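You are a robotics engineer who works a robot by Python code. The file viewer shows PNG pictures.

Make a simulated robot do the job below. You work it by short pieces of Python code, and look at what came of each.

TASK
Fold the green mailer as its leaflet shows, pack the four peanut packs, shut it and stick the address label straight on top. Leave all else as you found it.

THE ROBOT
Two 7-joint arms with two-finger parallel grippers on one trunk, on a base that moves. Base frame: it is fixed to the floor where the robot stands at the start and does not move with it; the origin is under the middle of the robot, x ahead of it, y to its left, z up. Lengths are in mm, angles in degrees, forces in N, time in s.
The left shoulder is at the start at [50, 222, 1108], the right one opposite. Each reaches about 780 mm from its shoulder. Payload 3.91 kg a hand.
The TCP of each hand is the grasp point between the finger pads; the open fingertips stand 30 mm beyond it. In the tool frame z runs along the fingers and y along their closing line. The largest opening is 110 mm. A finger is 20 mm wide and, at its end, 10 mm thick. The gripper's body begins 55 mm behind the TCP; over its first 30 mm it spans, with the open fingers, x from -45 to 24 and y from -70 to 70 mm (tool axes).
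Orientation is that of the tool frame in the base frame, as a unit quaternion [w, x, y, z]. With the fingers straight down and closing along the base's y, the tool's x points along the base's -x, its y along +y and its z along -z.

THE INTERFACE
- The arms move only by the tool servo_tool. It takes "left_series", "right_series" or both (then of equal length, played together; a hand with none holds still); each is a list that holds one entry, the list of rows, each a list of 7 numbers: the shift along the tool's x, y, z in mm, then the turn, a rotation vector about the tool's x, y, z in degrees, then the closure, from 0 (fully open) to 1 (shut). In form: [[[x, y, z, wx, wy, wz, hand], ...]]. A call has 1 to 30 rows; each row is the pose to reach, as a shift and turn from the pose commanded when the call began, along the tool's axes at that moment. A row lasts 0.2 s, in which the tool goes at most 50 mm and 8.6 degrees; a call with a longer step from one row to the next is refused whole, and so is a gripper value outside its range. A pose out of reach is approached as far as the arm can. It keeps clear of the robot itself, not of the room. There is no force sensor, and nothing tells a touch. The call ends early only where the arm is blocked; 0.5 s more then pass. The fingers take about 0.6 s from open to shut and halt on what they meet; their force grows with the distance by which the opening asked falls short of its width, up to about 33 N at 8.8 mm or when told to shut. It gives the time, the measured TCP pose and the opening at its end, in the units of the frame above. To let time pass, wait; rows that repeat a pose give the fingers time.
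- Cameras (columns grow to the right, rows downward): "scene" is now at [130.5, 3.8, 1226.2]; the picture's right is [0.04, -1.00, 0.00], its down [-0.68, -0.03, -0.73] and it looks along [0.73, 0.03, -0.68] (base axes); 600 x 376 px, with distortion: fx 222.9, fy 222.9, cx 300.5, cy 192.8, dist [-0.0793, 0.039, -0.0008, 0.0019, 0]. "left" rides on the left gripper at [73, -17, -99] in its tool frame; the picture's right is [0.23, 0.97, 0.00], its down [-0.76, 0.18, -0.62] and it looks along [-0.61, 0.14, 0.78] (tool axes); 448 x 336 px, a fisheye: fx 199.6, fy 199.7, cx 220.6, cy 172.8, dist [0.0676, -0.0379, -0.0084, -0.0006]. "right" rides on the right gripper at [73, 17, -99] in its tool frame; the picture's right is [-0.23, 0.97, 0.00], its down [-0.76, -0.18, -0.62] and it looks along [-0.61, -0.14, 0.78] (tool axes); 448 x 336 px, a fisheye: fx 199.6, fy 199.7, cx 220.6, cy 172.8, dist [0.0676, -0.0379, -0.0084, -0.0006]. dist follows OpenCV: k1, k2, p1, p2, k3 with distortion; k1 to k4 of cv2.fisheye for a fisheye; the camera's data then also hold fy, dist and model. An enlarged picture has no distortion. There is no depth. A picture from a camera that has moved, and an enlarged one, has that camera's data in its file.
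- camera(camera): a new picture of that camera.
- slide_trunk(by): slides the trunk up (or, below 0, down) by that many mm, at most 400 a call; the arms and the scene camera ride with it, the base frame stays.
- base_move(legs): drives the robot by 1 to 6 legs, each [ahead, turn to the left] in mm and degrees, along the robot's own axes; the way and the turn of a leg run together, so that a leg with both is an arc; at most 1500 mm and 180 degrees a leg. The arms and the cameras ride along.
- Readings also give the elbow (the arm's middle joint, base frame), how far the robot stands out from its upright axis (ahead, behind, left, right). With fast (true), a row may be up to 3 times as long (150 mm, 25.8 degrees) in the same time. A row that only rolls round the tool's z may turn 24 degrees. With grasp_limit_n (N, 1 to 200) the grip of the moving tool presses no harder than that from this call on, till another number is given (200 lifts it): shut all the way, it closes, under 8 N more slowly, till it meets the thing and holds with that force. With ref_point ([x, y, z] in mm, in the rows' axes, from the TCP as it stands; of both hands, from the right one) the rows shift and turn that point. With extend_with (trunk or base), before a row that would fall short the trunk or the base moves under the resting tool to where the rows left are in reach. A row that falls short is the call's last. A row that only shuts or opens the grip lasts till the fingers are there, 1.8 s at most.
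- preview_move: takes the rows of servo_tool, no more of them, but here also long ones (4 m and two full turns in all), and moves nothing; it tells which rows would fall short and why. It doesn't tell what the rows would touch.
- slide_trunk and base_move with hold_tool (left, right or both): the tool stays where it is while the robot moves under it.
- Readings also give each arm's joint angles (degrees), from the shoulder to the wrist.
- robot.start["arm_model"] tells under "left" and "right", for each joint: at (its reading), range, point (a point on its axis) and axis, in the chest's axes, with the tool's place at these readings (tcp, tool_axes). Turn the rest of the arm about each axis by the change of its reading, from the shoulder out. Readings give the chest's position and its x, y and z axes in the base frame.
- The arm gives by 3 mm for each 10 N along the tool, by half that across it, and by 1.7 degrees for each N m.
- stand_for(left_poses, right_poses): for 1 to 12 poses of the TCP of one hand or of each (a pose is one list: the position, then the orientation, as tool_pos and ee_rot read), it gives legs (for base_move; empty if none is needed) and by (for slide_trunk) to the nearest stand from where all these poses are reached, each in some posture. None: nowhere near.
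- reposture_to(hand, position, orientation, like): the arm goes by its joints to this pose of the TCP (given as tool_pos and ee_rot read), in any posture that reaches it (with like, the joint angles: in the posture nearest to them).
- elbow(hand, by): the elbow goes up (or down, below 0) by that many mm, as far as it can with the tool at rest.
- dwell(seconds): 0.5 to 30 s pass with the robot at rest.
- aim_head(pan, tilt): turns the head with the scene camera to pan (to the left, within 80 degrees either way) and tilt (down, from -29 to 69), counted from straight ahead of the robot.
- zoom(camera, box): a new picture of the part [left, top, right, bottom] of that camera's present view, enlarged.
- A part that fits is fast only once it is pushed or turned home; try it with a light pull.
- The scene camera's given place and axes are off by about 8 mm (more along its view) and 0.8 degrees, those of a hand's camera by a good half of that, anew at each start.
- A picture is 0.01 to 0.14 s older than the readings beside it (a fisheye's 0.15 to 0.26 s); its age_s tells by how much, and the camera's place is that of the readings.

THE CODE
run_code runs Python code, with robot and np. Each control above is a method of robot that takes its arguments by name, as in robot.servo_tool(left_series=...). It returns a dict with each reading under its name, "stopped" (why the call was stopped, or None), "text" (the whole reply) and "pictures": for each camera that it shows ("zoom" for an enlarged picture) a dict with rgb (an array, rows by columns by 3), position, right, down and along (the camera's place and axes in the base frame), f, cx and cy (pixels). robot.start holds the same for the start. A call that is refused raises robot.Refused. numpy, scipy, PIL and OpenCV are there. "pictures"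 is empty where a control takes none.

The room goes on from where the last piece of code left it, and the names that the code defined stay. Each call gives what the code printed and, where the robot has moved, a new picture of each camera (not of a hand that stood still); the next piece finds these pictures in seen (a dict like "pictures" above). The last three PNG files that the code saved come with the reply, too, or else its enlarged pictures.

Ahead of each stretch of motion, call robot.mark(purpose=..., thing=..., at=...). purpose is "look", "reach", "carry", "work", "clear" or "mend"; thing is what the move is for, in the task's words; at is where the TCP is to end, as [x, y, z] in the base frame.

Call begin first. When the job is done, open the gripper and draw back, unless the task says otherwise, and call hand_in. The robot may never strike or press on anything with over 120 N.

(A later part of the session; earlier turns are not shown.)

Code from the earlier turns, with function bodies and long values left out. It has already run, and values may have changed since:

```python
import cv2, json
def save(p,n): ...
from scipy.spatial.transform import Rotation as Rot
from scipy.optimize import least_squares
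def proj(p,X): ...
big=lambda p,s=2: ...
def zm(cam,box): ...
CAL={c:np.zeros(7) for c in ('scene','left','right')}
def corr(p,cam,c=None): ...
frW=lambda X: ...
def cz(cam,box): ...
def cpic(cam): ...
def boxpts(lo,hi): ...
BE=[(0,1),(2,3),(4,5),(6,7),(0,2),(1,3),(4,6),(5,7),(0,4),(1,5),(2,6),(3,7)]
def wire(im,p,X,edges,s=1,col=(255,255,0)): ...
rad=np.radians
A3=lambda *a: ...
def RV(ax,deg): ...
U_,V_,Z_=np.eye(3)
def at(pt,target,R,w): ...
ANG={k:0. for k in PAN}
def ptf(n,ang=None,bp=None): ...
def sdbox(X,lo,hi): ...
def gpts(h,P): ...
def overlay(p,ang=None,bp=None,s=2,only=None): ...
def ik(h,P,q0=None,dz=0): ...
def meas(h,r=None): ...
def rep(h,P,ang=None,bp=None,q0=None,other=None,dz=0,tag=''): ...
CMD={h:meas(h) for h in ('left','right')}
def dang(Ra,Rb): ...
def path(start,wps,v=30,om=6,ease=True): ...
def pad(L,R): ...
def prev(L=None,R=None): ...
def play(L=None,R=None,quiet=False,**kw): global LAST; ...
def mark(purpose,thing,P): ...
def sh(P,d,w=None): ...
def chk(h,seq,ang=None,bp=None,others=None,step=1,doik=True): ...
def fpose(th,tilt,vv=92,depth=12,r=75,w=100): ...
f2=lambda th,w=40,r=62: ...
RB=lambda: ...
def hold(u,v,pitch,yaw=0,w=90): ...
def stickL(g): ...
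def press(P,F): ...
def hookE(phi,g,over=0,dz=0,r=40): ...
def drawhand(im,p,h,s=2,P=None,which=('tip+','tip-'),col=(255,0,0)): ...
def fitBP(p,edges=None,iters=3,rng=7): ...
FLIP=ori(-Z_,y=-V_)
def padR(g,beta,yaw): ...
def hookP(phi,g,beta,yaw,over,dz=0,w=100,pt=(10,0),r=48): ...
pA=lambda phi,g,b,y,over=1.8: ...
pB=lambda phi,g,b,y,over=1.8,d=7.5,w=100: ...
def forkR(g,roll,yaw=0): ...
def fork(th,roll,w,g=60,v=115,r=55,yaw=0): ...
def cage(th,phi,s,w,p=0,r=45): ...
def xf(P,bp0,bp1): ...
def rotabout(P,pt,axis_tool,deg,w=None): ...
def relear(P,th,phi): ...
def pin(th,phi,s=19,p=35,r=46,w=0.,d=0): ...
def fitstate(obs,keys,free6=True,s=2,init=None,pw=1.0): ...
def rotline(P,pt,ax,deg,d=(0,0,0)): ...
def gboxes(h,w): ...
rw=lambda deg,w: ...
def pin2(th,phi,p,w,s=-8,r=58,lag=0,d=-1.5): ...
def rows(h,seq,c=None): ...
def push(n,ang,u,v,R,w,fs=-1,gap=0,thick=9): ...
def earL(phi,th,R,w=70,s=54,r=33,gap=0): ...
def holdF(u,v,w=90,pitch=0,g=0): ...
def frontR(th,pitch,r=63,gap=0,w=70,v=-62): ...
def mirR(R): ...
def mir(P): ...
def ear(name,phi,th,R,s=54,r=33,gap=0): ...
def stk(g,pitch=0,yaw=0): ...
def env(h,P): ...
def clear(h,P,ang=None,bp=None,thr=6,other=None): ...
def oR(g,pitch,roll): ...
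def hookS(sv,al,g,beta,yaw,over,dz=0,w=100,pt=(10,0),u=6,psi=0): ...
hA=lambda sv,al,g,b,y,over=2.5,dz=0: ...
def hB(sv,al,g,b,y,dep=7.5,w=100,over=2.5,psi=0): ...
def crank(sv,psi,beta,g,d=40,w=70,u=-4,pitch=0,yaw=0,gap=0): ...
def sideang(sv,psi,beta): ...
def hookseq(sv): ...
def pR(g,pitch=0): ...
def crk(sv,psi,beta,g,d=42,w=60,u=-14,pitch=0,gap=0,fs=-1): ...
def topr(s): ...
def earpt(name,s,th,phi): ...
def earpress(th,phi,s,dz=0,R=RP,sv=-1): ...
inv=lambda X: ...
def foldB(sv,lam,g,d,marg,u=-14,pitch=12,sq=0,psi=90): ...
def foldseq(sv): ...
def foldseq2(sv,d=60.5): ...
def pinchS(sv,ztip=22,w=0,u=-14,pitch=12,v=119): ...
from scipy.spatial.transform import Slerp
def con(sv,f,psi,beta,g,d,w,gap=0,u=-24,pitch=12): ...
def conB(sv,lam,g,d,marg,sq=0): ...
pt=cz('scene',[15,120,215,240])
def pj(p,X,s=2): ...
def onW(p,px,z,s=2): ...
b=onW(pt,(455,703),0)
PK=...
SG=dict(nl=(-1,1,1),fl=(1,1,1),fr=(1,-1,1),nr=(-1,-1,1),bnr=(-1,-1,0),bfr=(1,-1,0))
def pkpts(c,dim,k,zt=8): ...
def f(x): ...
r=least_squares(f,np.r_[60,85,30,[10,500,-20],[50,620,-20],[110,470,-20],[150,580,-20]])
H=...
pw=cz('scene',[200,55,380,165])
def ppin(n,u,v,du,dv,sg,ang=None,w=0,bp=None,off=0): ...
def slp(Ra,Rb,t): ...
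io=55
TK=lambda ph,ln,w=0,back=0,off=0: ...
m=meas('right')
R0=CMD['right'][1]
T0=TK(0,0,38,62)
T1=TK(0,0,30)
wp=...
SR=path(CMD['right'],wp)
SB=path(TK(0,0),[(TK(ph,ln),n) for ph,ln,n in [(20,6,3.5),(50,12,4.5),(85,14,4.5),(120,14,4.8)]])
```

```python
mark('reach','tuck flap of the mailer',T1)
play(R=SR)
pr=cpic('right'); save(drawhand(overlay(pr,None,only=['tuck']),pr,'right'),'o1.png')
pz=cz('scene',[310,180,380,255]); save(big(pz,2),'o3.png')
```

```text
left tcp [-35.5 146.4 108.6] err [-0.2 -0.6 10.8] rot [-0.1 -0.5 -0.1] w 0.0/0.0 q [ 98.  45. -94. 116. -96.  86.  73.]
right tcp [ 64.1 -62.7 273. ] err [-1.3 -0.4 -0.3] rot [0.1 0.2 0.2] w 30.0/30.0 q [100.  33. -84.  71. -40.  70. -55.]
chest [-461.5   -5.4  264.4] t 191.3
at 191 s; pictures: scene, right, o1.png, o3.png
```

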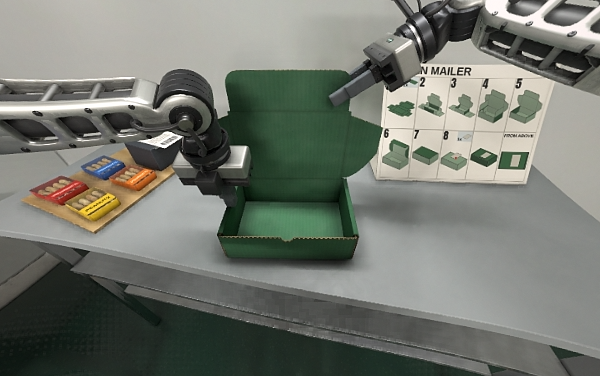

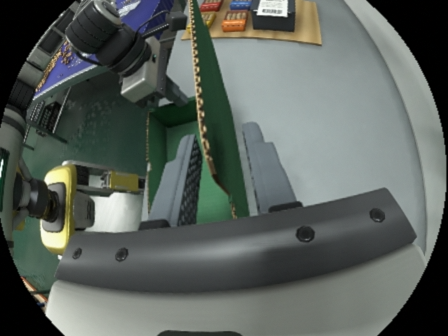

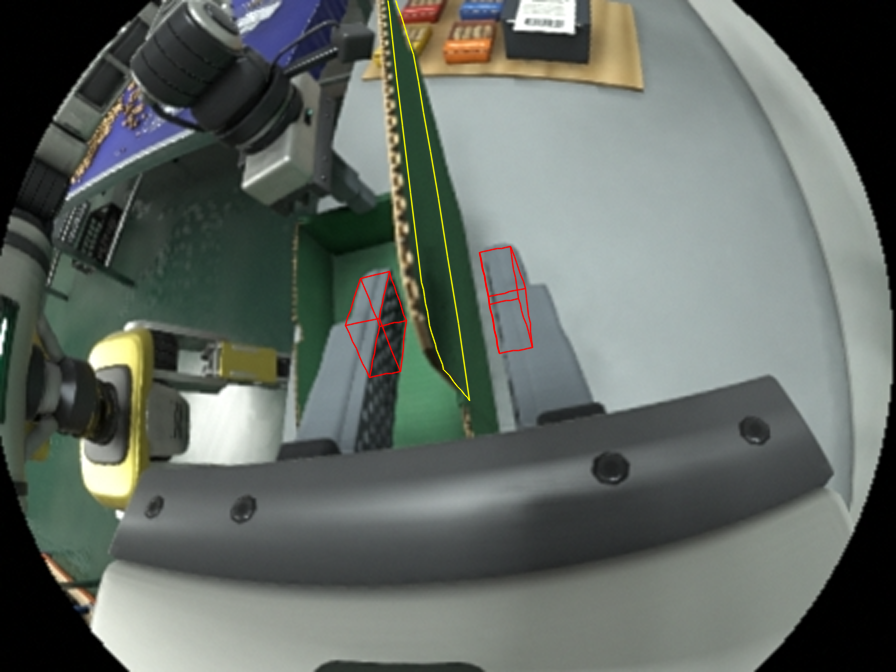

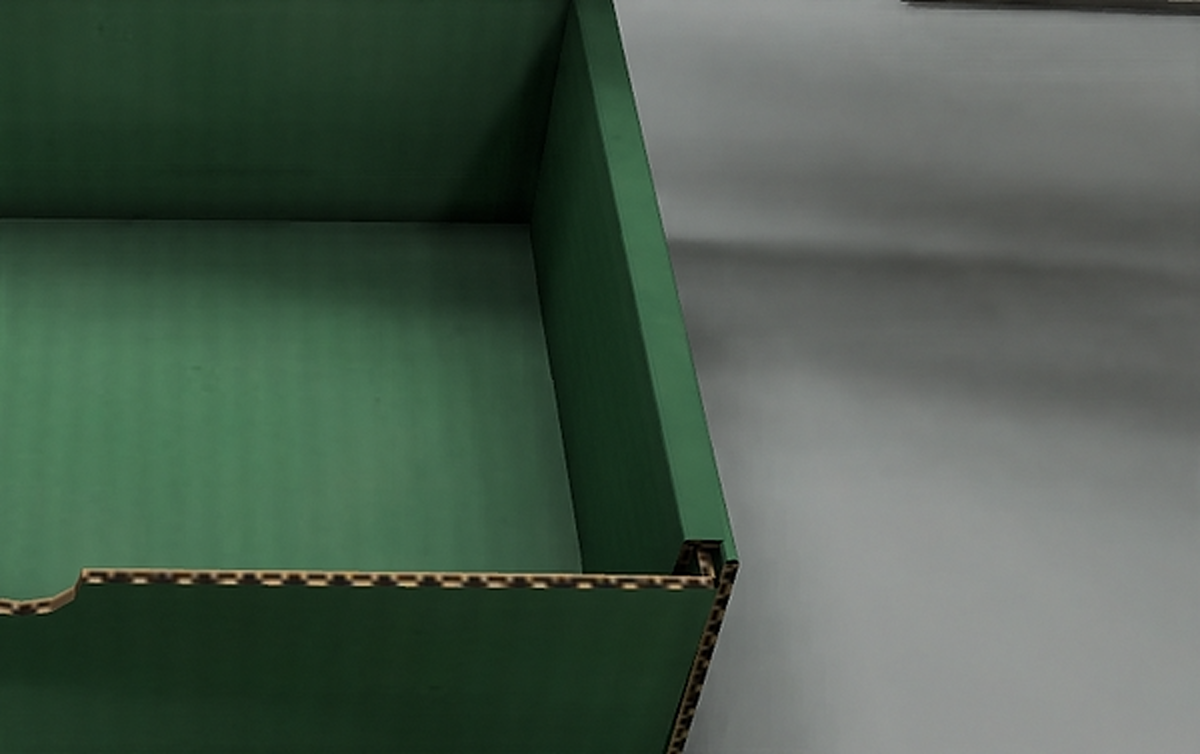

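```python
RV1=cz('right',[180,0,330,70])
KK=[(0,0,0),(20,6,3.5),(50,12,4.5),(85,14,4.5),(120,14,4.8)]
SB=path(TK(0,0),[(sh(TK(ph,ln),(0,0,-1.5)),n) for ph,ln,n in KK[1:]])
for ph,ln,n in KK: print({k:v for k,v in clear('right',TK(ph,ln),{'tuck':ph,'lid':ln},thr=15,other=CMD['left']).items() if not k.endswith('tuck')}, clear('left',CMD['left'],{'tuck':ph,'lid':ln},thr=6).keys())
save(big(RV1,2),'o1.png')
```

```text
{} dict_keys(['tip+/efL', 'tip-/efL', 'tip+/oL', 'tip-/oL', 'tip+/sL', 'tip-/sL', 'tip+/iL', 'tip-/iL'])
{} dict_keys(['cam/lid', 'tip+/efL', 'tip-/efL', 'tip+/oL', 'tip-/oL', 'tip+/sL', 'tip-/sL', 'tip+/iL', 'tip-/iL', 'cam/wL'])
{} dict_keys(['cam/lid', 'wrist/tuck', 'tip+/efL', 'tip-/efL', 'tip+/oL', 'tip-/oL', 'tip+/sL', 'tip-/sL', 'tip+/iL', 'tip-/iL', 'cam/wL'])
{} dict_keys(['cam/lid', 'neck/tuck', 'tip+/efL', 'tip-/efL', 'tip+/oL', 'tip-/oL', 'tip+/sL', 'tip-/sL', 'tip+/iL', 'tip-/iL', 'cam/wL'])
{'tip+/lid': 13.9, 'tip-/lid': 9.0} dict_keys(['cam/lid', 'body/tuck', 'tip+/efL', 'tip-/efL', 'tip+/oL', 'tip-/oL', 'tip+/sL', 'tip-/sL', 'tip+/iL', 'tip-/iL', 'cam/wL'])
at 191 s; pictures: o1.png
```

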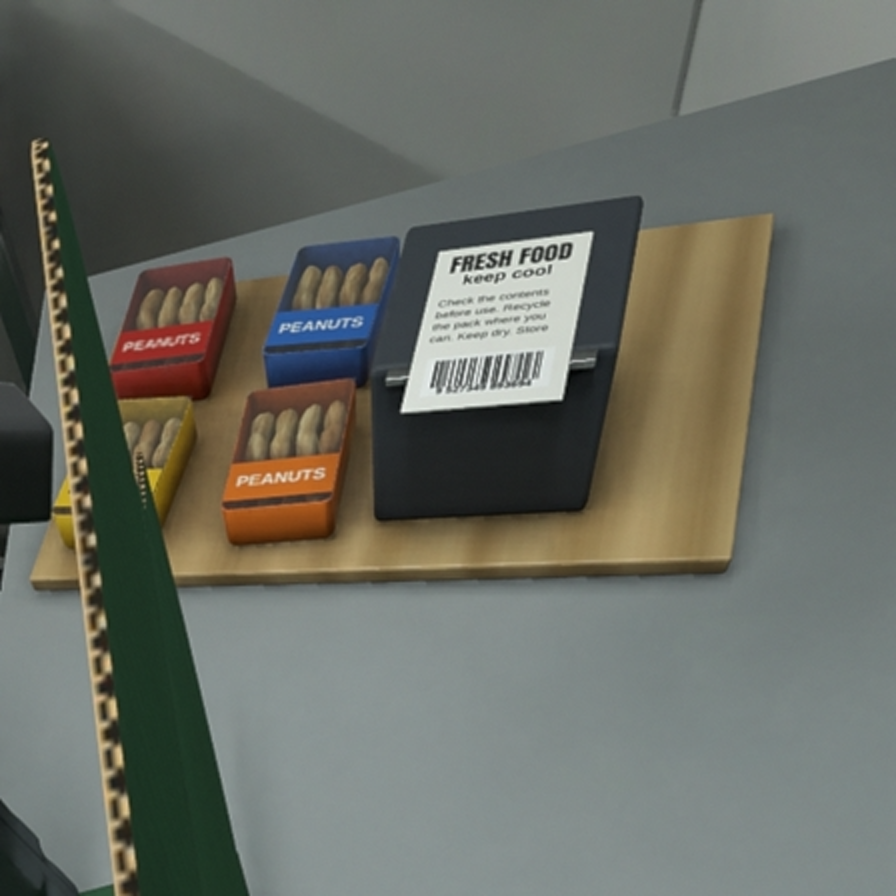

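```python
KK=[(0,0,0),(20,-0.5,3),(50,-1.5,4),(85,-2,4.5),(121,-2,4.8)]
ok=True
for ph,ln in [(50,-1.5),(65,-2),(75,-2),(85,-2),(100,-2),(121,-2)]:
    c={k:v for k,v in clear('left',CMD['left'],{'tuck':ph,'lid':ln},thr=16).items() if not k.startswith('tip')}; print(ph,c); ok&=all(v>3 for v in c.values())
SB=path(TK(0,0),[(sh(TK(ph,ln),(0,0,-2.5)),n) for ph,ln,n in KK[1:]])
if ok:
    mark('work','tuck flap of the mailer',SB[-1])
    play(R=[TK(0,0,12),TK(0,0,0)]+SB)
    a={'tuck':118,'lid':-2}
    pw=cz('scene',[190,70,420,270]); save(overlay(pw,a),'o1.png')
```

```text
50 {'cam/tuck': 15.1, 'fin+/oL': 15.7, 'fin-/oL': 14.5, 'fin+/sL': 14.4, 'fin-/sL': 14.4, 'fin+/iL': 14.4, 'fin-/iL': 14.4}
65 {'cam/tuck': 10.4, 'fin+/oL': 15.7, 'fin-/oL': 14.5, 'fin+/sL': 14.4, 'fin-/sL': 14.4, 'fin+/iL': 14.4, 'fin-/iL': 14.4}
75 {'cam/tuck': 8.5, 'brk/tuck': 12.3, 'fin+/oL': 15.7, 'fin-/oL': 14.5, 'fin+/sL': 14.4, 'fin-/sL': 14.4, 'fin+/iL': 14.4, 'fin-/iL': 14.4}
85 {'cam/tuck': 8.5, 'brk/tuck': 9.8, 'fin+/oL': 15.7, 'fin-/oL': 14.5, 'fin+/sL': 14.4, 'fin-/sL': 14.4, 'fin+/iL': 14.4, 'fin-/iL': 14.4}
100 {'cam/tuck': 8.5, 'brk/tuck': 8.9, 'fin+/oL': 15.7, 'fin-/oL': 14.5, 'fin+/sL': 14.4, 'fin-/sL': 14.4, 'fin+/iL': 14.4, 'fin-/iL': 14.4}
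121 {'cam/tuck': 8.5, 'fin+/oL': 15.7, 'fin-/oL': 14.5, 'fin+/sL': 14.4, 'fin-/sL': 14.4, 'fin+/iL': 14.4, 'fin-/iL': 14.4}
left tcp [-35.5 146.4 108.6] err [-0.2 -0.6 10.8] rot [-0.1 -0.6 -0.1] w 0.0/0.0 q [ 98.  45. -94. 116. -96.  85.  73.]
right tcp [ 28.9 -64.4 211.5] err [-2.7 -1.   4.2] rot [ 0.4 -0.7 -0.1] w 2.1/0.0 q [  51.   49.  -62.  110. -143.  -12.  -84.]
chest [-461.9   -5.4  264.2] t 196.0
at 196 s; pictures: scene, right, o1.png
```

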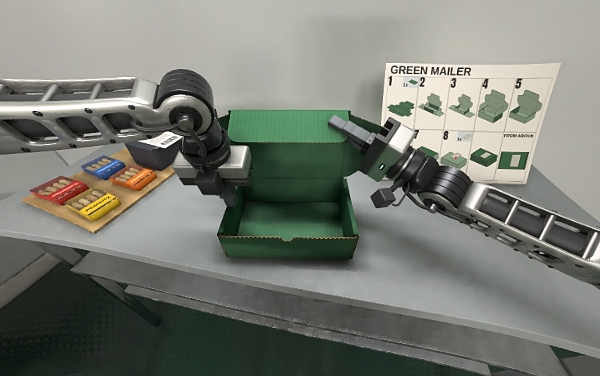

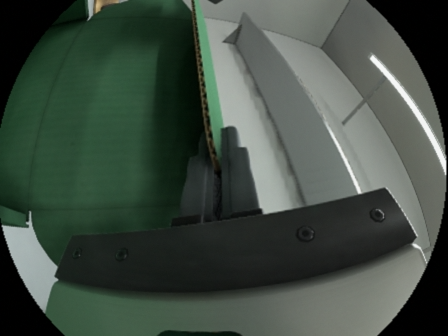

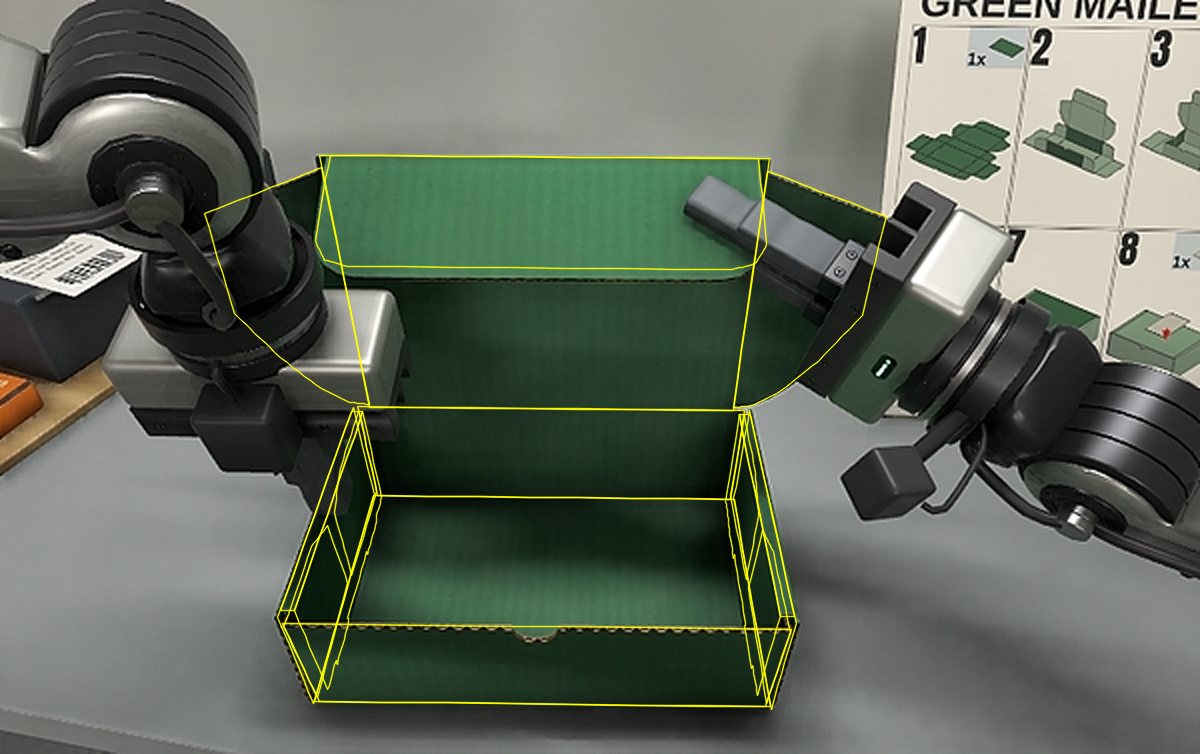

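```python
PK2={'orange':dict(nl=(249,390),fl=(355,379),fr=(337,500),nr=(223,508),bnr=(230,543),bfr=(332,537)),'blue':dict(nl=(304,245),fl=(399,236),fr=(371,348),nr=(265,354),bnr=(272,386)),'red':dict(nl=(146,266),fl=(233,257),fr=(210,358),bfr=(205,396)),'yellow':dict(fl=(192,397))}
def pkpts(c,dim,k,zt=8):
    s=SG[k]; tp=0 if s[2] else dim[3]
    return A3(c[0],c[1],zt)+RV(Z_,c[2])@(A3(*s)*A3(dim[0]/2-tp,dim[1]/2-tp,dim[2]))
def f(x):
    o=[]
    for i,n in enumerate(PK):
        for p,D in ((pt,PK),(RV1,PK2)):
            for k,px in D[n].items(): o+=list(pj(p,pkpts(x[4+3*i:7+3*i],x[:4],k))[0]-px+(x[16:18] if p is RV1 else 0))
    return np.r_[o,x[16:18]*0.3]
r=least_squares(f,np.r_[60,85,30,2,[10,500,-20],[50,620,-20],[110,470,-20],[150,580,-20],0,0]); print(np.round(r.x[:4],1),np.round(r.x[4:16].reshape(4,3),1),r.x[16:],'rms',r.fun.std())
PKP=dict(zip(PK,r.x[4:16].reshape(4,3))); PKD=r.x[:4]
def pkR(yaw,pitch): return RV(Z_,90+yaw)@RV(V_,-pitch)@FLIP
def pkgrip(c,pitch,w,ztip=16,adv=None):
    adv=(PKD[2]+8-ztip)/2*np.tan(rad(pitch)) if adv is None else adv
    return at((0,0,30),A3(c[0],c[1],ztip)+RV(Z_,c[2])@A3(0,adv,0),pkR(c[2],pitch),w)
for n,pi in (('yellow',25),('orange',25),('red',36),('blue',40)):
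    P=pkgrip(PKP[n],pi,85); q,e=ik('left',P,[90,60,-90,80,-90,60,20]); wr=P[0]-190*P[1][:,2]; print(n,np.round(P[0]),np.round(q),round(e,1),'wrist dist',round(np.linalg.norm(wr-A3(-410,217,262))),env('left',P))
```

```text
[65.2 96.2 19.5 -0.4] [[ 12.5 518.  -23.4]
 [ 56.6 639.7 -18.2]
 [116.  480.4 -17.4]
 [159.9 602.  -21.9]] [-1.7 -9.3] rms 2.5478369849505156
yellow [  9. 509.  43.] [  87.   73.  -95.   89. -116.   79.   87.] 0.0 wrist dist 446 {'packs': -17.8}
orange [113. 471.  43.] [  89.   48. -100.   58. -110.   79.   87.] 0.0 wrist dist 532 {'dispenser': 3.7, 'packs': -17.8}
red [ 52. 627.  40.] [  85.   64.  -98.   59. -121.   67.   78.] 0.0 wrist dist 529 {'packs': -17.5}
blue [155. 589.  39.] [  83.   34. -105.   15. -109.   57.   63.] 0.0 wrist dist 585 {'dispenser': 7.4, 'packs': -17.6}
at 196 s; pictures: none, as the robot has not moved
```

```python
de=30
def WG(sv,ph,ln,w=0,back=0,bp=None,off=0):
    P=ppin('wL',154+88+back*np.cos(rad(de)),112.3+32+back*np.sin(rad(de)),-np.cos(rad(de)),-np.sin(rad(de)),1,{'wL':ph,'lid':ln},w,bp,off)
    if sv>0: return P
    return ppin('wR',154+88+back*np.cos(rad(de)),-(112.3+32+back*np.sin(rad(de))),-np.cos(rad(de)),np.sin(rad(de)),-1,{'wR':ph,'lid':ln},w,bp,off)
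print(WG(1,90,0)[1],WG(-1,90,0)[1],WG(-1,0,0)[1][:,0])
W0=WG(-1,0,0,36,72); Tb=TK(58,0,30,58)
wp=[(TK(90,-2),4),(TK(63,-1),3.5),(TK(57,0,22,8),1.5),(Tb,2.5),((A3(30,-165,275),slp(Tb[1],W0[1],0.6),36.),5),(W0,4)]
SR=path(CMD['right'],wp); print(len(SR))
a={'tuck':56}
chk('right',SR[9:],a,others=[CMD['left']],step=2)
PY=pkgrip(PKP['yellow'],25,82); HY=sh(PY,-PY[1][:,2]*40+A3(0,0,60))
m=meas('left'); L0=CMD['left'][1]
SL=[CMD['left']]*8+path(CMD['left'],[((m[0]+A3(-2,2,10),L0,4.),1.5),((A3(-45,290,165),slp(L0,HY[1],0.45),45.),5),(HY,6)])
chk('left',SL[8:],a,step=2)
SL,SR=pad(SL,SR); prev(L=SL,R=SR)
```

```text
[[ 0.9  0.   0.5]
 [ 0.  -1.   0. ]
 [ 0.5  0.  -0.9]] [[ 0.9  0.   0.5]
 [ 0.  -1.   0. ]
 [ 0.5 -0.  -0.9]] [-0.   0.9  0.5]
25
0 tcp [ 28.2 -65.2 253.9] q [ 72.  49. -58. 113. -91.  39. -66.] err 0.0 {'tip+/tuck': 1.3, 'tip-/tuck': 3.3, 'fin+/tuck': 0.6, 'fin-/tuck': 4.1}
2 tcp [ 17.5 -81.  262.5] q [ 72.  53. -56. 115. -87.  41. -66.] err 0.0 {}
4 tcp [   1.9 -111.5  272.1] q [ 70.  59. -53. 117. -80.  42. -71.] err 0.0 {}
6 tcp [   6.3 -134.7  273.7] q [ 73.  60. -52. 114. -76.  49. -70.] err 0.0 {}
8 tcp [  16.9 -155.4  274.7] q [ 81.  57. -55. 105. -73.  65. -63.] err 0.0 {}
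10 tcp [  29.3 -165.   275. ] q [ 88.  50. -59.  94. -71.  79. -56.] err 0.0 {}
12 tcp [  45.8 -163.9  268.4] q [ 92.  43. -63.  82. -70.  89. -52.] err 0.0 {}
14 tcp [  63.5 -161.8  256.4] q [ 95.  35. -67.  70. -70.  97. -51.] err 0.0 {}
15 tcp [  67.9 -161.   253.2] q [ 95.  33. -67.  66. -70.  99. -51.] err 0.0 {}
0 tcp [-36.6 147.7 110.7] q [ 98.  45. -94. 116. -95.  86.  73.] err 0.0 {'tip+/oL': 5.8, 'tip-/oL': 0.9, 'tip+/sL': 1.0, 'tip-/sL': 1.0, 'tip+/iL': 1.0, 'tip-/iL': 1.7}
2 tcp [-40.  167.6 135.6] q [101.  48. -92. 117. -92.  89.  74.] err 0.0 {}
4 tcp [-43.6 230.1 157. ] q [105.  57. -92. 119. -93.  94.  80.] err 0.0 {}
6 tcp [-44.8 297.4 164.9] q [106.  66. -93. 119. -96.  98.  83.] err 0.0 {}
8 tcp [-32.5 373.3 158.6] q [ 106.   72.  -94.  113. -103.   98.   84.] err 0.0 {}
10 tcp [-11.8 450.4 147.7] q [ 104.   74.  -96.  101. -109.   95.   84.] err 0.0 {}
12 tcp [  1.8 493.3 139.4] q [ 103.   73.  -97.   93. -111.   93.   84.] err 0.0 {}
PREVIEW every row is in reach
at 196 s; pictures: scene
```

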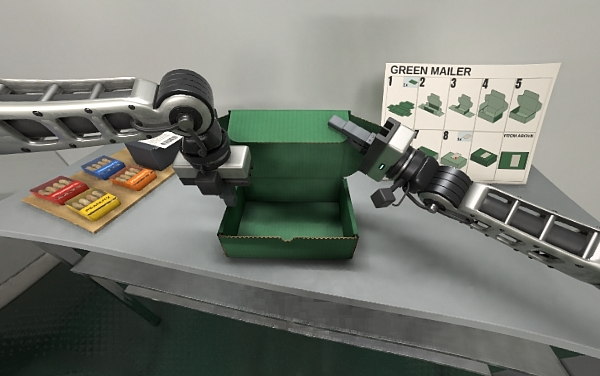

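```python
SL=[SL[0]]+SL[:-1]
mark('work','tuck flap of the mailer',SR[8])
play(R=SR[:9],quiet=True)
mark('reach','yellow peanut pack',HY)
play(L=SL[9:],R=SR[9:])
ANG.update(tuck=56)
pw=cz('scene',[190,70,420,270]); save(overlay(pw),'o1.png')
pl=cpic('left'); im=big(pl,2).copy()
def drawpk(im,p,c,s=2,col=(0,255,255),z0=8):
    X=boxpts((-PKD[0]/2,-PKD[1]/2,0),(PKD[0]/2,PKD[1]/2,PKD[2]))@RV(Z_,c[2]).T+A3(c[0],c[1],z0); wire(im,p,frW(X),BE,s,col)
for c in PKP.values(): drawpk(im,pl,c)
drawhand(im,pl,'left'); save(im,'o2.png')
```

```text
left tcp [  2.3 492.8 138.6] err [ 0.5 -0.4 -0.8] rot [-0.1 -0.3 -0.1] w 81.9/82.0 q [ 103.   74.  -97.   93. -111.   93.   84.]
right tcp [  68.7 -163.1  253.6] err [ 0.9 -2.1  0.4] rot [-0.1  0.1  0. ] w 36.3/36.0 q [102.  35. -79.  66. -62.  94. -53.]
chest [-460.3   -5.   263.4] t 202.5
at 202 s; pictures: scene, right, left, o1.png, o2.png
```

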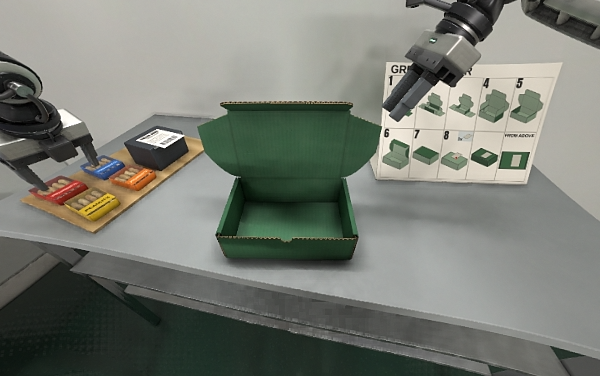

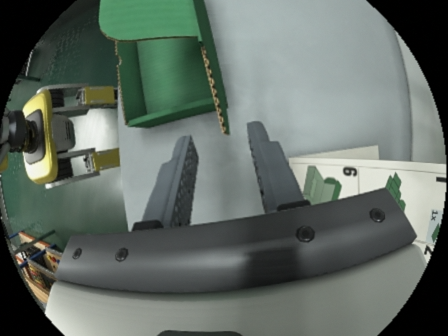

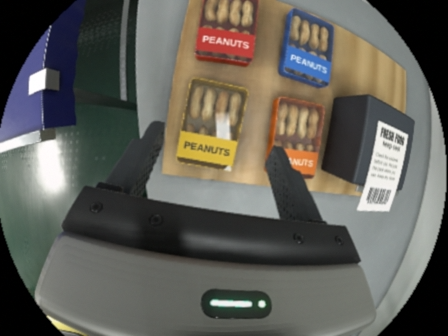

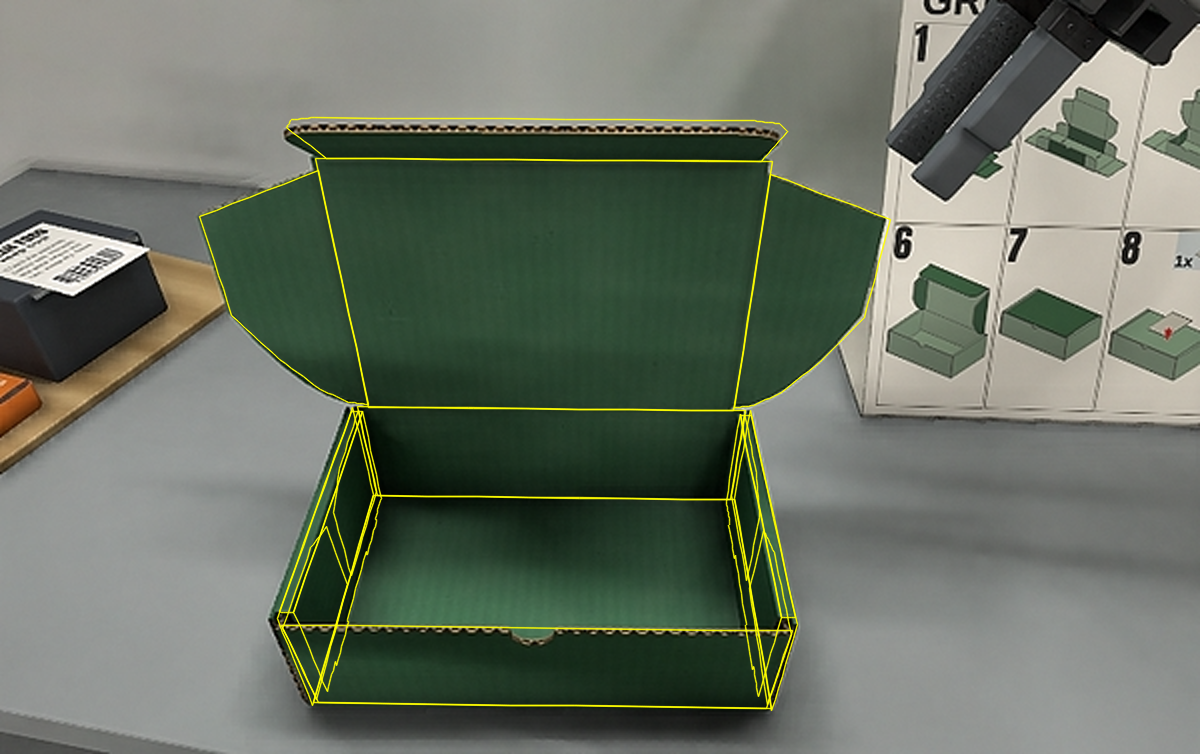

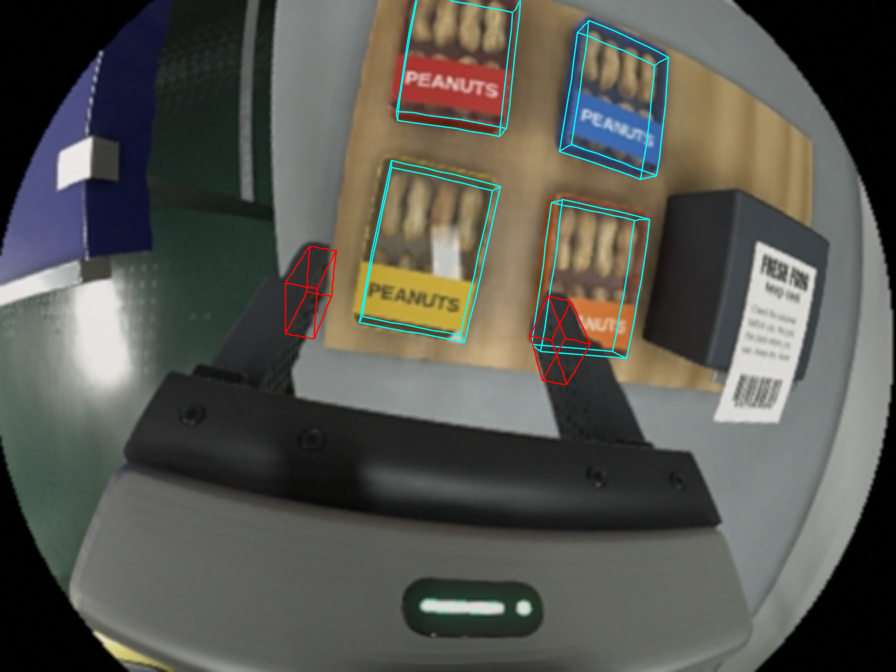

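```python
CAL0={k:v.copy() for k,v in CAL.items()}
za=zm('left',[140,60,300,190]); zb=zm('left',[300,80,440,220]); zc=zm('left',[185,0,345,100])
for n,z in (('o1.png',za),('o2.png',zb)): save(big(z,2),n)
pL1=cz('scene',[110,120,220,185]); save(big(pL1,2),'o3.png')
```

```text
at 202 s; pictures: o1.png, o2.png, o3.png
```

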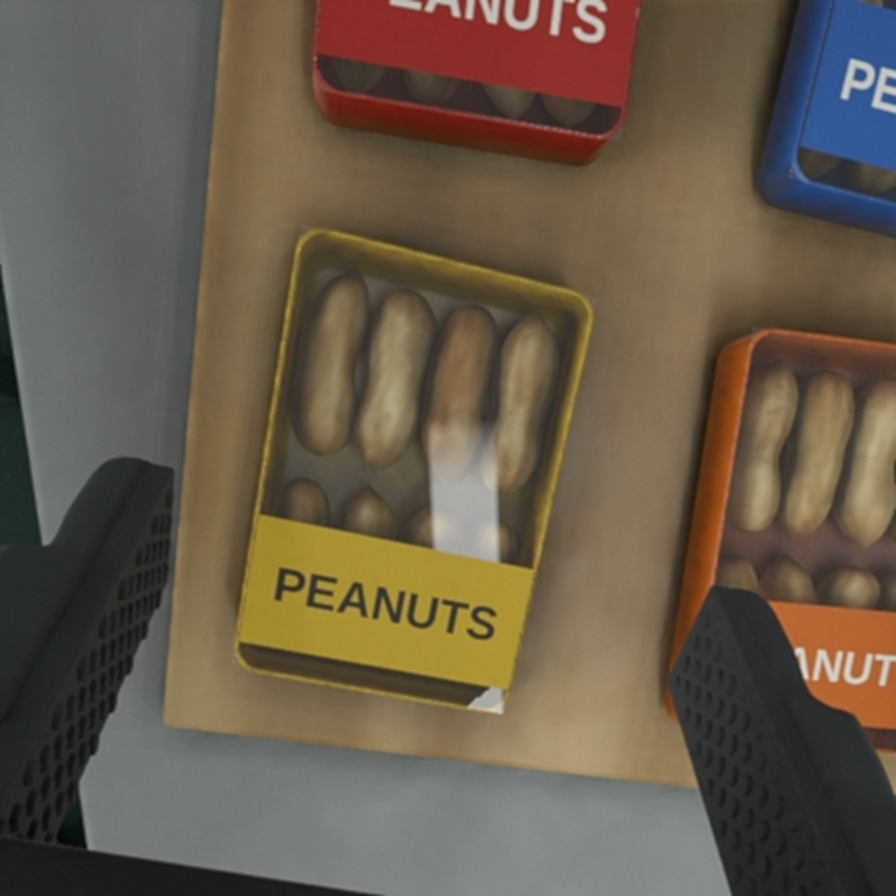

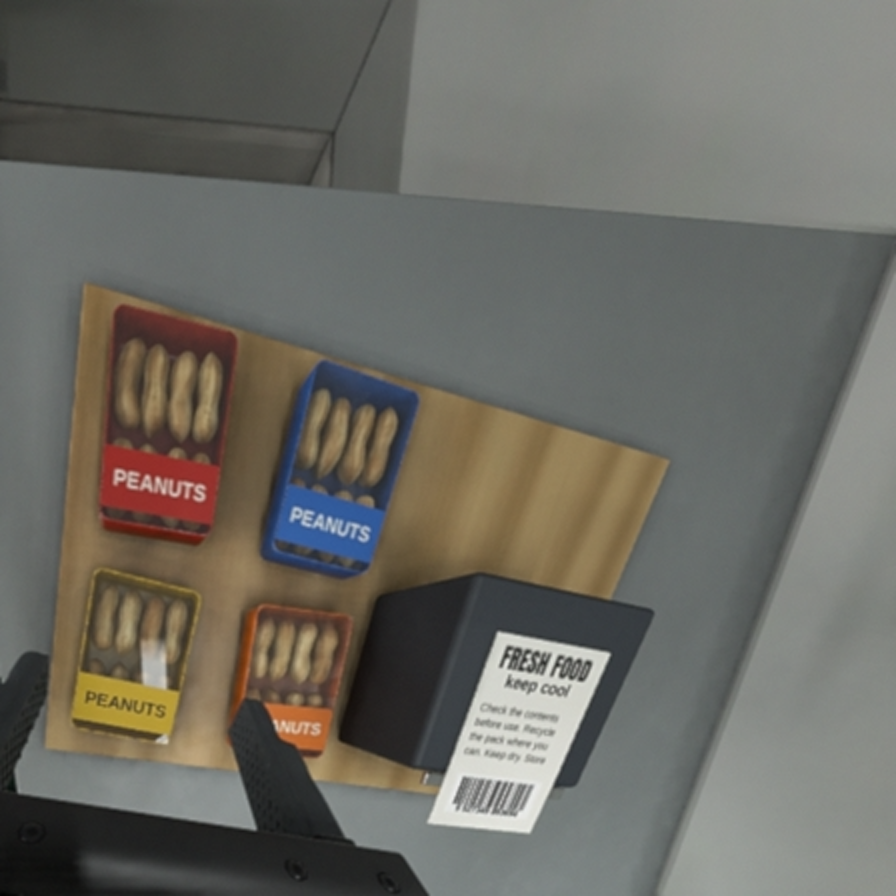

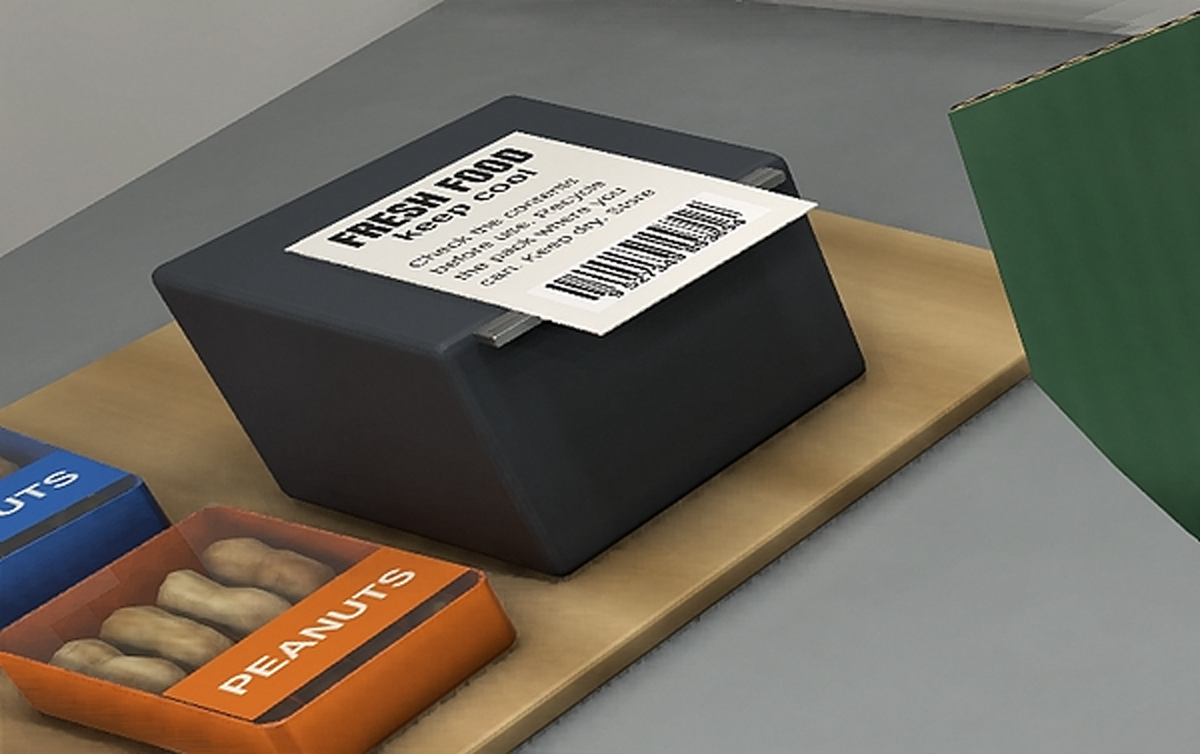

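```python
mL=meas('left')
OA={'yellow':dict(nl=(303,224),fl=(598,292),fr=(503,713),nr=(233,668))}
OB={'red':dict(nl=(115,303),fl=(239,330),fr=(212,533),nr=(98,515)),'blue':dict(nl=(318,359),fl=(421,389),fr=(368,571),nr=(270,551)),'orange':dict(nl=(256,602),fl=(353,612),fr=(321,756))}
SG.update(bnl=(-1,1,0))
DB=dict(bnl=(380,596),bnr=(339,738),nl=(478,573),nr=(418,770),fl=(654,609),fr=(578,786)); DS=dict(bnr=(558,578),bfr=(867,372),bnl=(287,497),nr=(443,347),nl=(150,272),fl=(513,94),fr=(785,157))
LB=dict(nl=(499,631),fl=(611,653),fr=(529,834),nr=(428,823)); LS=dict(nl=(285,248),fl=(517,131),fr=(818,205),nr=(603,335)); LR=dict(nl=(439,251),fl=(593,231),fr=(563,401),nr=(401,413))
def f(x):
    o=[]; c=CAL0['left']+np.r_[x[16:22],0]; A=corr(za,'left',c); B=corr(zb,'left',c); zt=x[3]; dim=np.r_[x[:3],0]
    for i,n in enumerate(PK):
        for p,D,wt in ((pt,PK,1),(A,OA,.5),(B,OB,1)):
            for k,px in D.get(n,{}).items(): o+=list((pj(p,pkpts(x[4+3*i:7+3*i],dim,k,zt))[0]-px)*wt)
    for tp,px in (((10,-mL[2]/2,30),(174,468)),((10,mL[2]/2,30),(714,587)),((-10,mL[2]/2,30),(671,677))): o+=list((pj(A,mL[0]+mL[1]@A3(*tp))[0]-px)*.5)
    for p,D,wt in ((B,DB,1),(pL1,DS,.5)):
        for k,px in D.items(): o+=list((pj(p,pkpts(x[22:25],np.r_[x[25:28],0],k,zt))[0]-px)*wt)
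    for p,D,wt in ((B,LB,1.5),(pL1,LS,1),(RV1,LR,.3)):
        for k,px in D.items(): o+=list((pj(p,pkpts(x[28:31],np.r_[x[31:34],0],k,0))[0]-px)*wt)
    return np.r_[o,x[16:19]*0.7,x[19:22]*0.5,(zt-8)*1.0]
r=least_squares(f,np.r_[PKD[:3],8,np.ravel([PKP[n] for n in PK]),np.zeros(6),230,460,-20,110,110,65,225,440,-20,76,114,75]); x=r.x
np.set_printoptions(precision=1,suppress=True)
print('dim',x[:4],'\n',x[4:16].reshape(4,3),'\ncal',np.round(x[16:22],2).tolist(),'\ndisp',x[22:28],'\nlabel',x[28:34],'rms',r.fun.std())
PKP=dict(zip(PK,x[4:16].reshape(4,3))); PKD=np.r_[x[:3],0]; ZT=x[3]; DSP=x[22:28]; LBL=x[28:34]; CAL['left']=CAL0['left']+np.r_[x[16:22],0]
for n in PK: print(n,'in dispenser frame',RV(Z_,DSP[2]).T@A3(*(PKP[n][:2]-DSP[:2]),0))
print('label in disp frame',RV(Z_,DSP[2]).T@A3(*(LBL[:2]-DSP[:2]),0))
```

```text
dim [65.6 97.  19.4  9. ] 
 [[ 11.7 516.9 -23.4]
 [ 55.4 637.8 -18.1]
 [115.2 479.7 -17.4]
 [157.9 599.8 -21.8]] 
cal [0.49, 0.35, 3.9, -0.38, 0.04, 0.59] 
disp [230.8 455.8 -19.4 117.  106.3  71.9] 
label [220.2 427.4 -20.1  75.4 115.   82.8] rms 2.1028081905628837
yellow in dispenser frame [-227.   -15.3    0. ]
red in dispenser frame [-225.9  113.3    0. ]
orange in dispenser frame [-117.   -15.9    0. ]
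blue in dispenser frame [-116.6  111.6    0. ]
label in disp frame [ -0.5 -30.3   0. ]
at 202 s; pictures: none, as the robot has not moved
```

```python
BP=A3(-22.2,33.0,1.7); ANG.update(tuck=61)
def env(h,P):
    X=gpts(h,P); out={}
    m=X[:,1]<-180
    if m.any():
        d=((149+0.5*X[m,2]-X[m,0])*0.89).min()
        if d<20: out['leaflet']=round(float(d),1)
    Y=(X-A3(DSP[0],DSP[1],0))@RV(Z_,DSP[2])
    d=sdbox(Y,(-DSP[3]/2,-DSP[4]/2,0),(DSP[3]/2,DSP[4]/2,81)).min()
    if d<15: out['dispenser']=round(float(d),1)
    d=sdbox(Y,(-50,-89,77),(50,-50,84)).min()
    if d<15: out['label']=round(float(d),1)
    for n,c in ONTRAY.items():
        Y=(X-A3(c[0],c[1],0))@RV(Z_,c[2]); d=sdbox(Y,(-33,-48.5,0),(33,48.5,28.5)).min()
        if d<8: out[n]=round(float(d),1)
    return out
ONTRAY=dict(PKP)
PLAN={'yellow':dict(pi=25,off=0,w=84,yaw=-23.4,v=-46,lay=0),'orange':dict(pi=25,off=6.5,w=88,yaw=-20,v=46,lay=0),'red':dict(pi=34,off=0,w=84,yaw=-18.1,v=-46,lay=1),'blue':dict(pi=42,off=6.5,w=88,yaw=-21.8,v=46,lay=1)}
def grip_pose(n):
    p=PLAN[n]; c=PKP[n]; zt=ZT+2.5+10*np.sin(rad(p['pi'])); adv=(28.4-zt)/2*np.tan(rad(p['pi']))
    return at((0,0,30),A3(c[0],c[1],zt)+RV(Z_,p['yaw'])@A3(-p['off'],adv,0),pkR(p['yaw'],p['pi']),p['w']),zt,adv
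def place_pose(n,du=0,dz=0,w=0,dv=0,yaw=0):
    p=PLAN[n]; G,zt,adv=grip_pose(n); z=zt-ZT+3+0.4+p['lay']*19.6
    return at((0,0,30),RB()@A3(20+adv+du,p['v']+dv,z+dz)+A3(BP[0],BP[1],0),RB()@RV(Z_,yaw)@RV(V_,-p['pi'])@FLIP,w)
def carry(n):
    p=PLAN[n]; G=sh(grip_pose(n)[0],(0,0,0),0); top=90-p['lay']*19.6
    up=sh(G,(-3,0,26)); hi=(A3(G[0][0]*0.55-25,G[0][1]-70,G[0][2]+78),slp(G[1],place_pose(n)[1],0.14),0.)
    side=place_pose(n,-48,top+8,0,200-p['v'],24); ov=place_pose(n,-36,top,0,26 if p['v']<0 else 14,3); dn=place_pose(n,-8,32); 
    return [(up,1.7),(hi,None),(side,None),(ov,None),(dn,2.8),(place_pose(n),2.5)]
def pkclear(P,G0,n):
    c=PKP[n]; X=boxpts((-33,-48.5,0),(33,48.5,19.4))@RV(Z_,PLAN[n]['yaw']).T+A3(c[0],c[1],ZT)-RV(Z_,PLAN[n]['yaw'])@A3(PLAN[n]['off'],0,0)
    return ((X-G0[0])@G0[1])@P[1].T+P[0]
for n in PLAN:
    G=grip_pose(n)[0]; print('==',n); q=rep('left',G,None,None,[90,60,-95,80,-110,70,85],tag='grip'); del ONTRAY[n]
    S=path(sh(G,(0,0,0),0),carry(n),v=42,om=7.5); print(len(S))
    for i,P in enumerate(S):
        Pq=sh(P,(0,0,0),66); c=clear('left',Pq,thr=9,other=CMD['right']); X=np.array([inv(x) for x in pkclear(P,G,n)]); q,e=ik('left',P,q)
        if c or e>.5 or (X[:,2].min()<84 and X[:,1].min()<130): print(i,np.round(P[0]),round(e,1),c,'pack u',np.round([X[:,0].min(),X[:,0].max()]),'v',np.round([X[:,1].min(),X[:,1].max()]),'z',round(X[:,2].min()))
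ONTRAY=dict(PKP)
```

```text
== yellow
grip tcp [  7.8 508.   42.9] q [  90.   73.  -99.   89. -115.   79.   88.] err 0.0 {}
21
14 [-49.  16. 128.] 0.0 {'cam/tuck': 8.0} pack u [-68.  33.] v [-52.  20.] z 94
15 [-42.   3. 120.] 0.0 {'cam/tuck': 5.4} pack u [-60.  39.] v [-64.   5.] z 86
16 [-30.  -7.  98.] 0.0 {} pack u [-48.  49.] v [-73.  -6.] z 64
17 [-20. -13.  74.] 0.0 {} pack u [-38.  59.] v [-79. -13.] z 41
18 [-16. -13.  59.] 0.0 {} pack u [-33.  64.] v [-79. -13.] z 25
19 [-12. -13.  45.] 0.0 {} pack u [-30.  67.] v [-79. -13.] z 11
20 [-11. -13.  37.] 0.0 {'tip+/base': 3.5, 'tip-/base': 3.5, 'tip+/table': 5.9, 'tip-/table': 5.9} pack u [-29.  69.] v [-79. -13.] z 3
== orange
grip tcp [105.7 472.8  42.9] q [  89.   51.  -99.   62. -111.   79.   86.] err 0.0 {'dispenser': 6.0, 'label': 14.9, 'orange': 3.9}
20
13 [-50.  92. 127.] 0.0 {'cam/tuck': 7.1} pack u [-66.  34.] v [24. 95.] z 93
14 [-41.  85. 115.] 0.0 {'cam/tuck': 4.9} pack u [-57.  42.] v [19. 88.] z 81
15 [-31.  81.  93.] 0.0 {} pack u [-46.  52.] v [15. 82.] z 59
16 [-22.  79.  72.] 0.0 {} pack u [-37.  60.] v [13. 79.] z 38
17 [-18.  79.  57.] 0.0 {} pack u [-33.  64.] v [13. 79.] z 23
18 [-15.  79.  44.] 0.0 {} pack u [-30.  67.] v [13. 79.] z 10
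19 [-13.  79.  37.] 0.0 {'tip+/base': 3.5, 'tip-/base': 3.5, 'tip+/table': 5.9, 'tip-/table': 5.9} pack u [-29.  69.] v [13. 79.] z 3
== red
grip tcp [ 51.4 625.5  41.9] q [  88.   64. -100.   59. -118.   67.   76.] err 0.0 {}
24
19 [-34.  -7. 108.] 0.0 {} pack u [-49.  49.] v [-73.  -6.] z 75
20 [-24. -13.  92.] 0.0 {} pack u [-39.  59.] v [-79. -12.] z 59
21 [-19. -13.  79.] 0.0 {} pack u [-34.  63.] v [-79. -13.] z 46
22 [-15. -13.  64.] 0.0 {} pack u [-30.  67.] v [-79. -13.] z 31
23 [-14. -13.  56.] 0.0 {} pack u [-28.  69.] v [-79. -13.] z 23
== blue
grip tcp [146.2 587.9  40.5] q [  85.   42. -102.   33. -120.   60.   74.] err 0.0 {'dispenser': 8.0, 'blue': 4.5}
23
0 [145. 588.  52.] 0.0 {'dispenser': 10.2} pack u [140. 240.] v [506. 621.] z 21
18 [-37.  81. 104.] 0.0 {} pack u [-47.  51.] v [15. 82.] z 72
19 [-28.  79.  89.] 0.0 {} pack u [-38.  59.] v [13. 79.] z 58
20 [-24.  79.  76.] 0.0 {} pack u [-33.  64.] v [13. 79.] z 44
21 [-20.  79.  62.] 0.0 {'block/front': 8.1} pack u [-30.  67.] v [13. 79.] z 31
22 [-19.  79.  54.] 0.0 {'block/front': 4.0} pack u [-29.  68.] v [13. 79.] z 23
at 202 s; pictures: none, as the robot has not moved
```

```python
def carry(n):
    p=PLAN[n]; G=sh(grip_pose(n)[0],(0,0,0),0); top=88-p['lay']*19.6
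    up=sh(G,(-3,0,26)); hi=(A3(G[0][0]*0.55-25,G[0][1]-70,G[0][2]+78),slp(G[1],place_pose(n)[1],0.14),0.)
    side=place_pose(n,-52,top+8,0,200-p['v'],24); ov=place_pose(n,-45,top,0,22 if p['v']<0 else 12,2); dn=place_pose(n,-16,38)
    return [(up,1.7),(hi,None),(side,None),(ov,None),(dn,2.5),(place_pose(n),3)]
def pick(n,via):
    G=grip_pose(n)[0]; S=path(CMD['left'],via+[(G,2.5)],v=42,om=7.5)
    mark('reach',n+' peanut pack',G); play(L=S,quiet=True)
    play(L=[sh(G,(0,0,0),0)],grasp_limit_n=12); m=meas('left'); return 60<m[2]<69
def put(n):
    del ONTRAY[n]
    S=path(CMD['left'],carry(n),v=42,om=7.5)
    worst=min([min(clear('left',sh(P,(0,0,0),66),thr=9,other=CMD['right']).values(),default=9) for P in S[1:-1]]); print('worst clearance',worst)
    assert worst>2.5
    mark('carry',n+' peanut pack',S[-1]); play(L=S)
G=grip_pose('yellow')[0]
if pick('yellow',[(sh(G,-G[1][:,2]*22+A3(0,0,8)),2.5)]): put('yellow')
pw=cz('scene',[200,140,380,270]); save(big(pw,2),'o1.png')
```

```text
left tcp [  7.6 509.   41.5] err [-0.2  0.9 -1.4] rot [ 0.1 -0.1  0.1] w 67.3/0.0 q [  91.   73. -101.   89. -115.   78.   88.]
right tcp [  68.8 -163.   253.5] err [ 0.9 -2.   0.3] rot [-0.2  0.1  0.1] w 36.3/36.0 q [102.  35. -79.  66. -62.  94. -53.]
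chest [-460.2   -4.9  263.4] t 205.7
worst clearance 8.9
left tcp [ -9.3 -13.2  36.5] err [ 1.3 -0.6 -0.8] rot [ 0.  -0.  -0.1] w 67.3/0.0 q [  91.   14. -102.  102. -117.   80.   96.]
right tcp [  68.9 -162.8  253.7] err [ 1.  -1.8  0.5] rot [-0.1  0.1  0. ] w 36.3/36.0 q [102.  35. -80.  67. -62.  94. -54.]
chest [-460.4   -5.6  263.8] t 210.6
at 211 s; pictures: scene, left, o1.png
```

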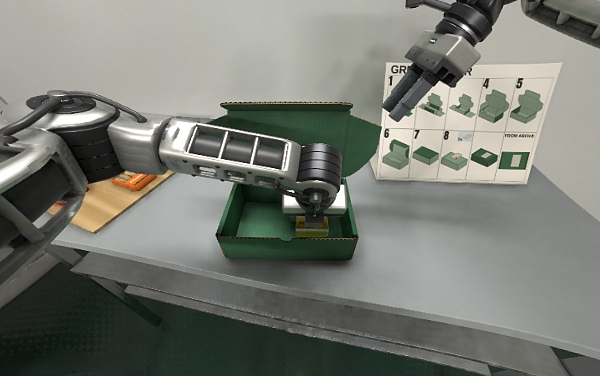

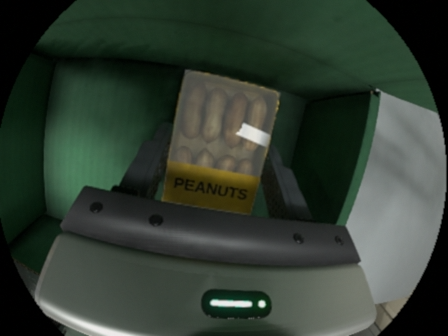

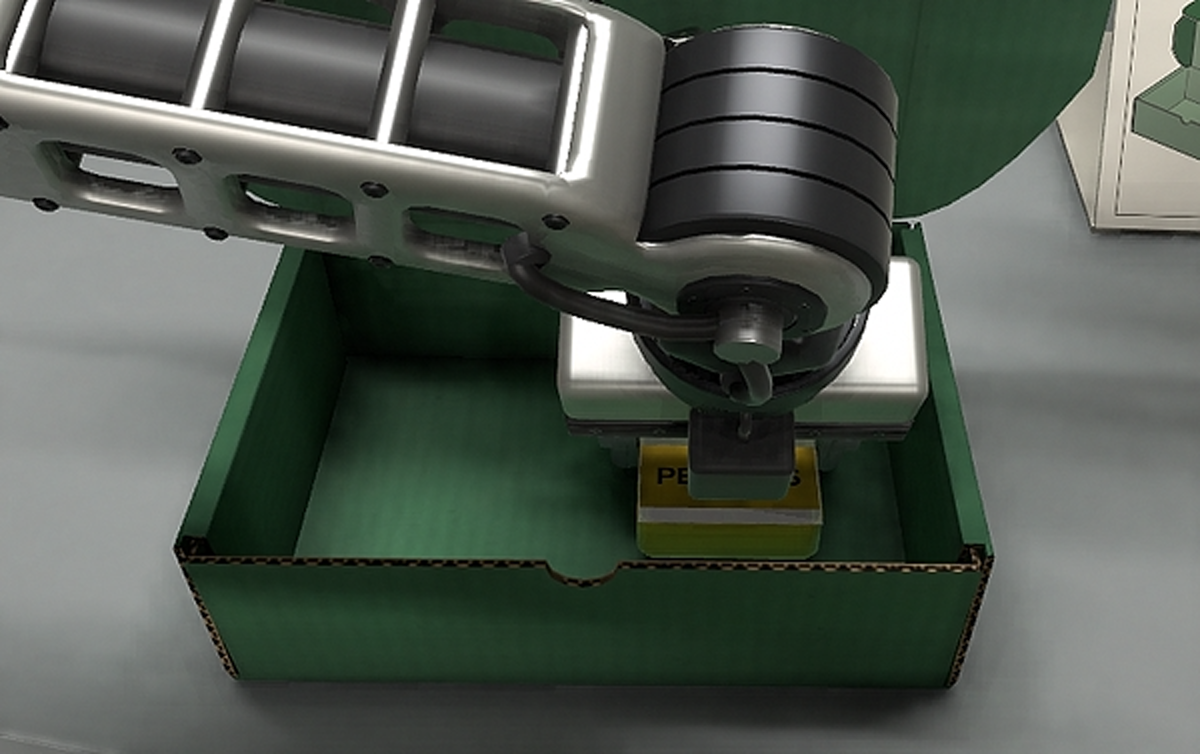

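```python
PLAN['orange'].update(w=89,off=7); PLAN['blue'].update(w=89,off=7)
def leave(n,nxt):
    p=PLAN[n]; top=86-p['lay']*19.6; G=grip_pose(nxt)[0]; w=G[2]
    op=place_pose(n,0,0,80); play(L=[op],quiet=True,grasp_limit_n=200) if False else None
    hi=(A3(G[0][0]*0.55-25,G[0][1]-80,G[0][2]+72),slp(G[1],op[1],0.14),w)
    return op,[(place_pose(n,-14,34,80),2),(place_pose(n,-45,top,82,18 if p['v']<0 else 10,2),2),(place_pose(n,-52,top+4,w,200-p['v'],24),None),(hi,None),(sh(G,A3(-4,-6,30)),2.5)]
def cycle(n,nxt):
    op,via=leave(n,nxt); G=grip_pose(nxt)[0]
    S=path(op,via+[(G,2.5)],v=44,om=7.5)
    cs=[clear('left',P,thr=9,other=CMD['right']) for P in S]; print([(i,c) for i,c in enumerate(cs) if c and min(c.values())<6])
    assert min(min(c.values(),default=9) for c in cs[1:])>1.5
    mark('clear',n+' peanut pack',op); play(L=[op],quiet=True)
    mark('reach',nxt+' peanut pack',G); play(L=S)
cycle('yellow','orange')
pl=cpic('left'); save(big(pl,2),'o2.png')
pw=cz('scene',[200,140,380,270]); save(big(pw,2),'o1.png')
```

```text
[(18, {'dispenser': 6.9, 'orange': 3.8}), (19, {'dispenser': 6.2, 'orange': 3.7}), (20, {'dispenser': 6.0, 'label': 14.9, 'orange': 3.9})]
left tcp [106.6 472.9  43.3] err [ 1.3 -0.1  0.4] rot [-0.2  0.1 -0. ] w 89.3/89.0 q [  90.   51.  -99.   62. -111.   78.   86.]
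right tcp [  68.9 -162.8  253.8] err [ 1.  -1.8  0.6] rot [-0.1  0.1  0. ] w 36.3/36.0 q [102.  35. -80.  66. -62.  94. -54.]
chest [-460.9   -5.6  262.6] t 215.8
at 216 s; pictures: scene, left, o2.png, o1.png
```

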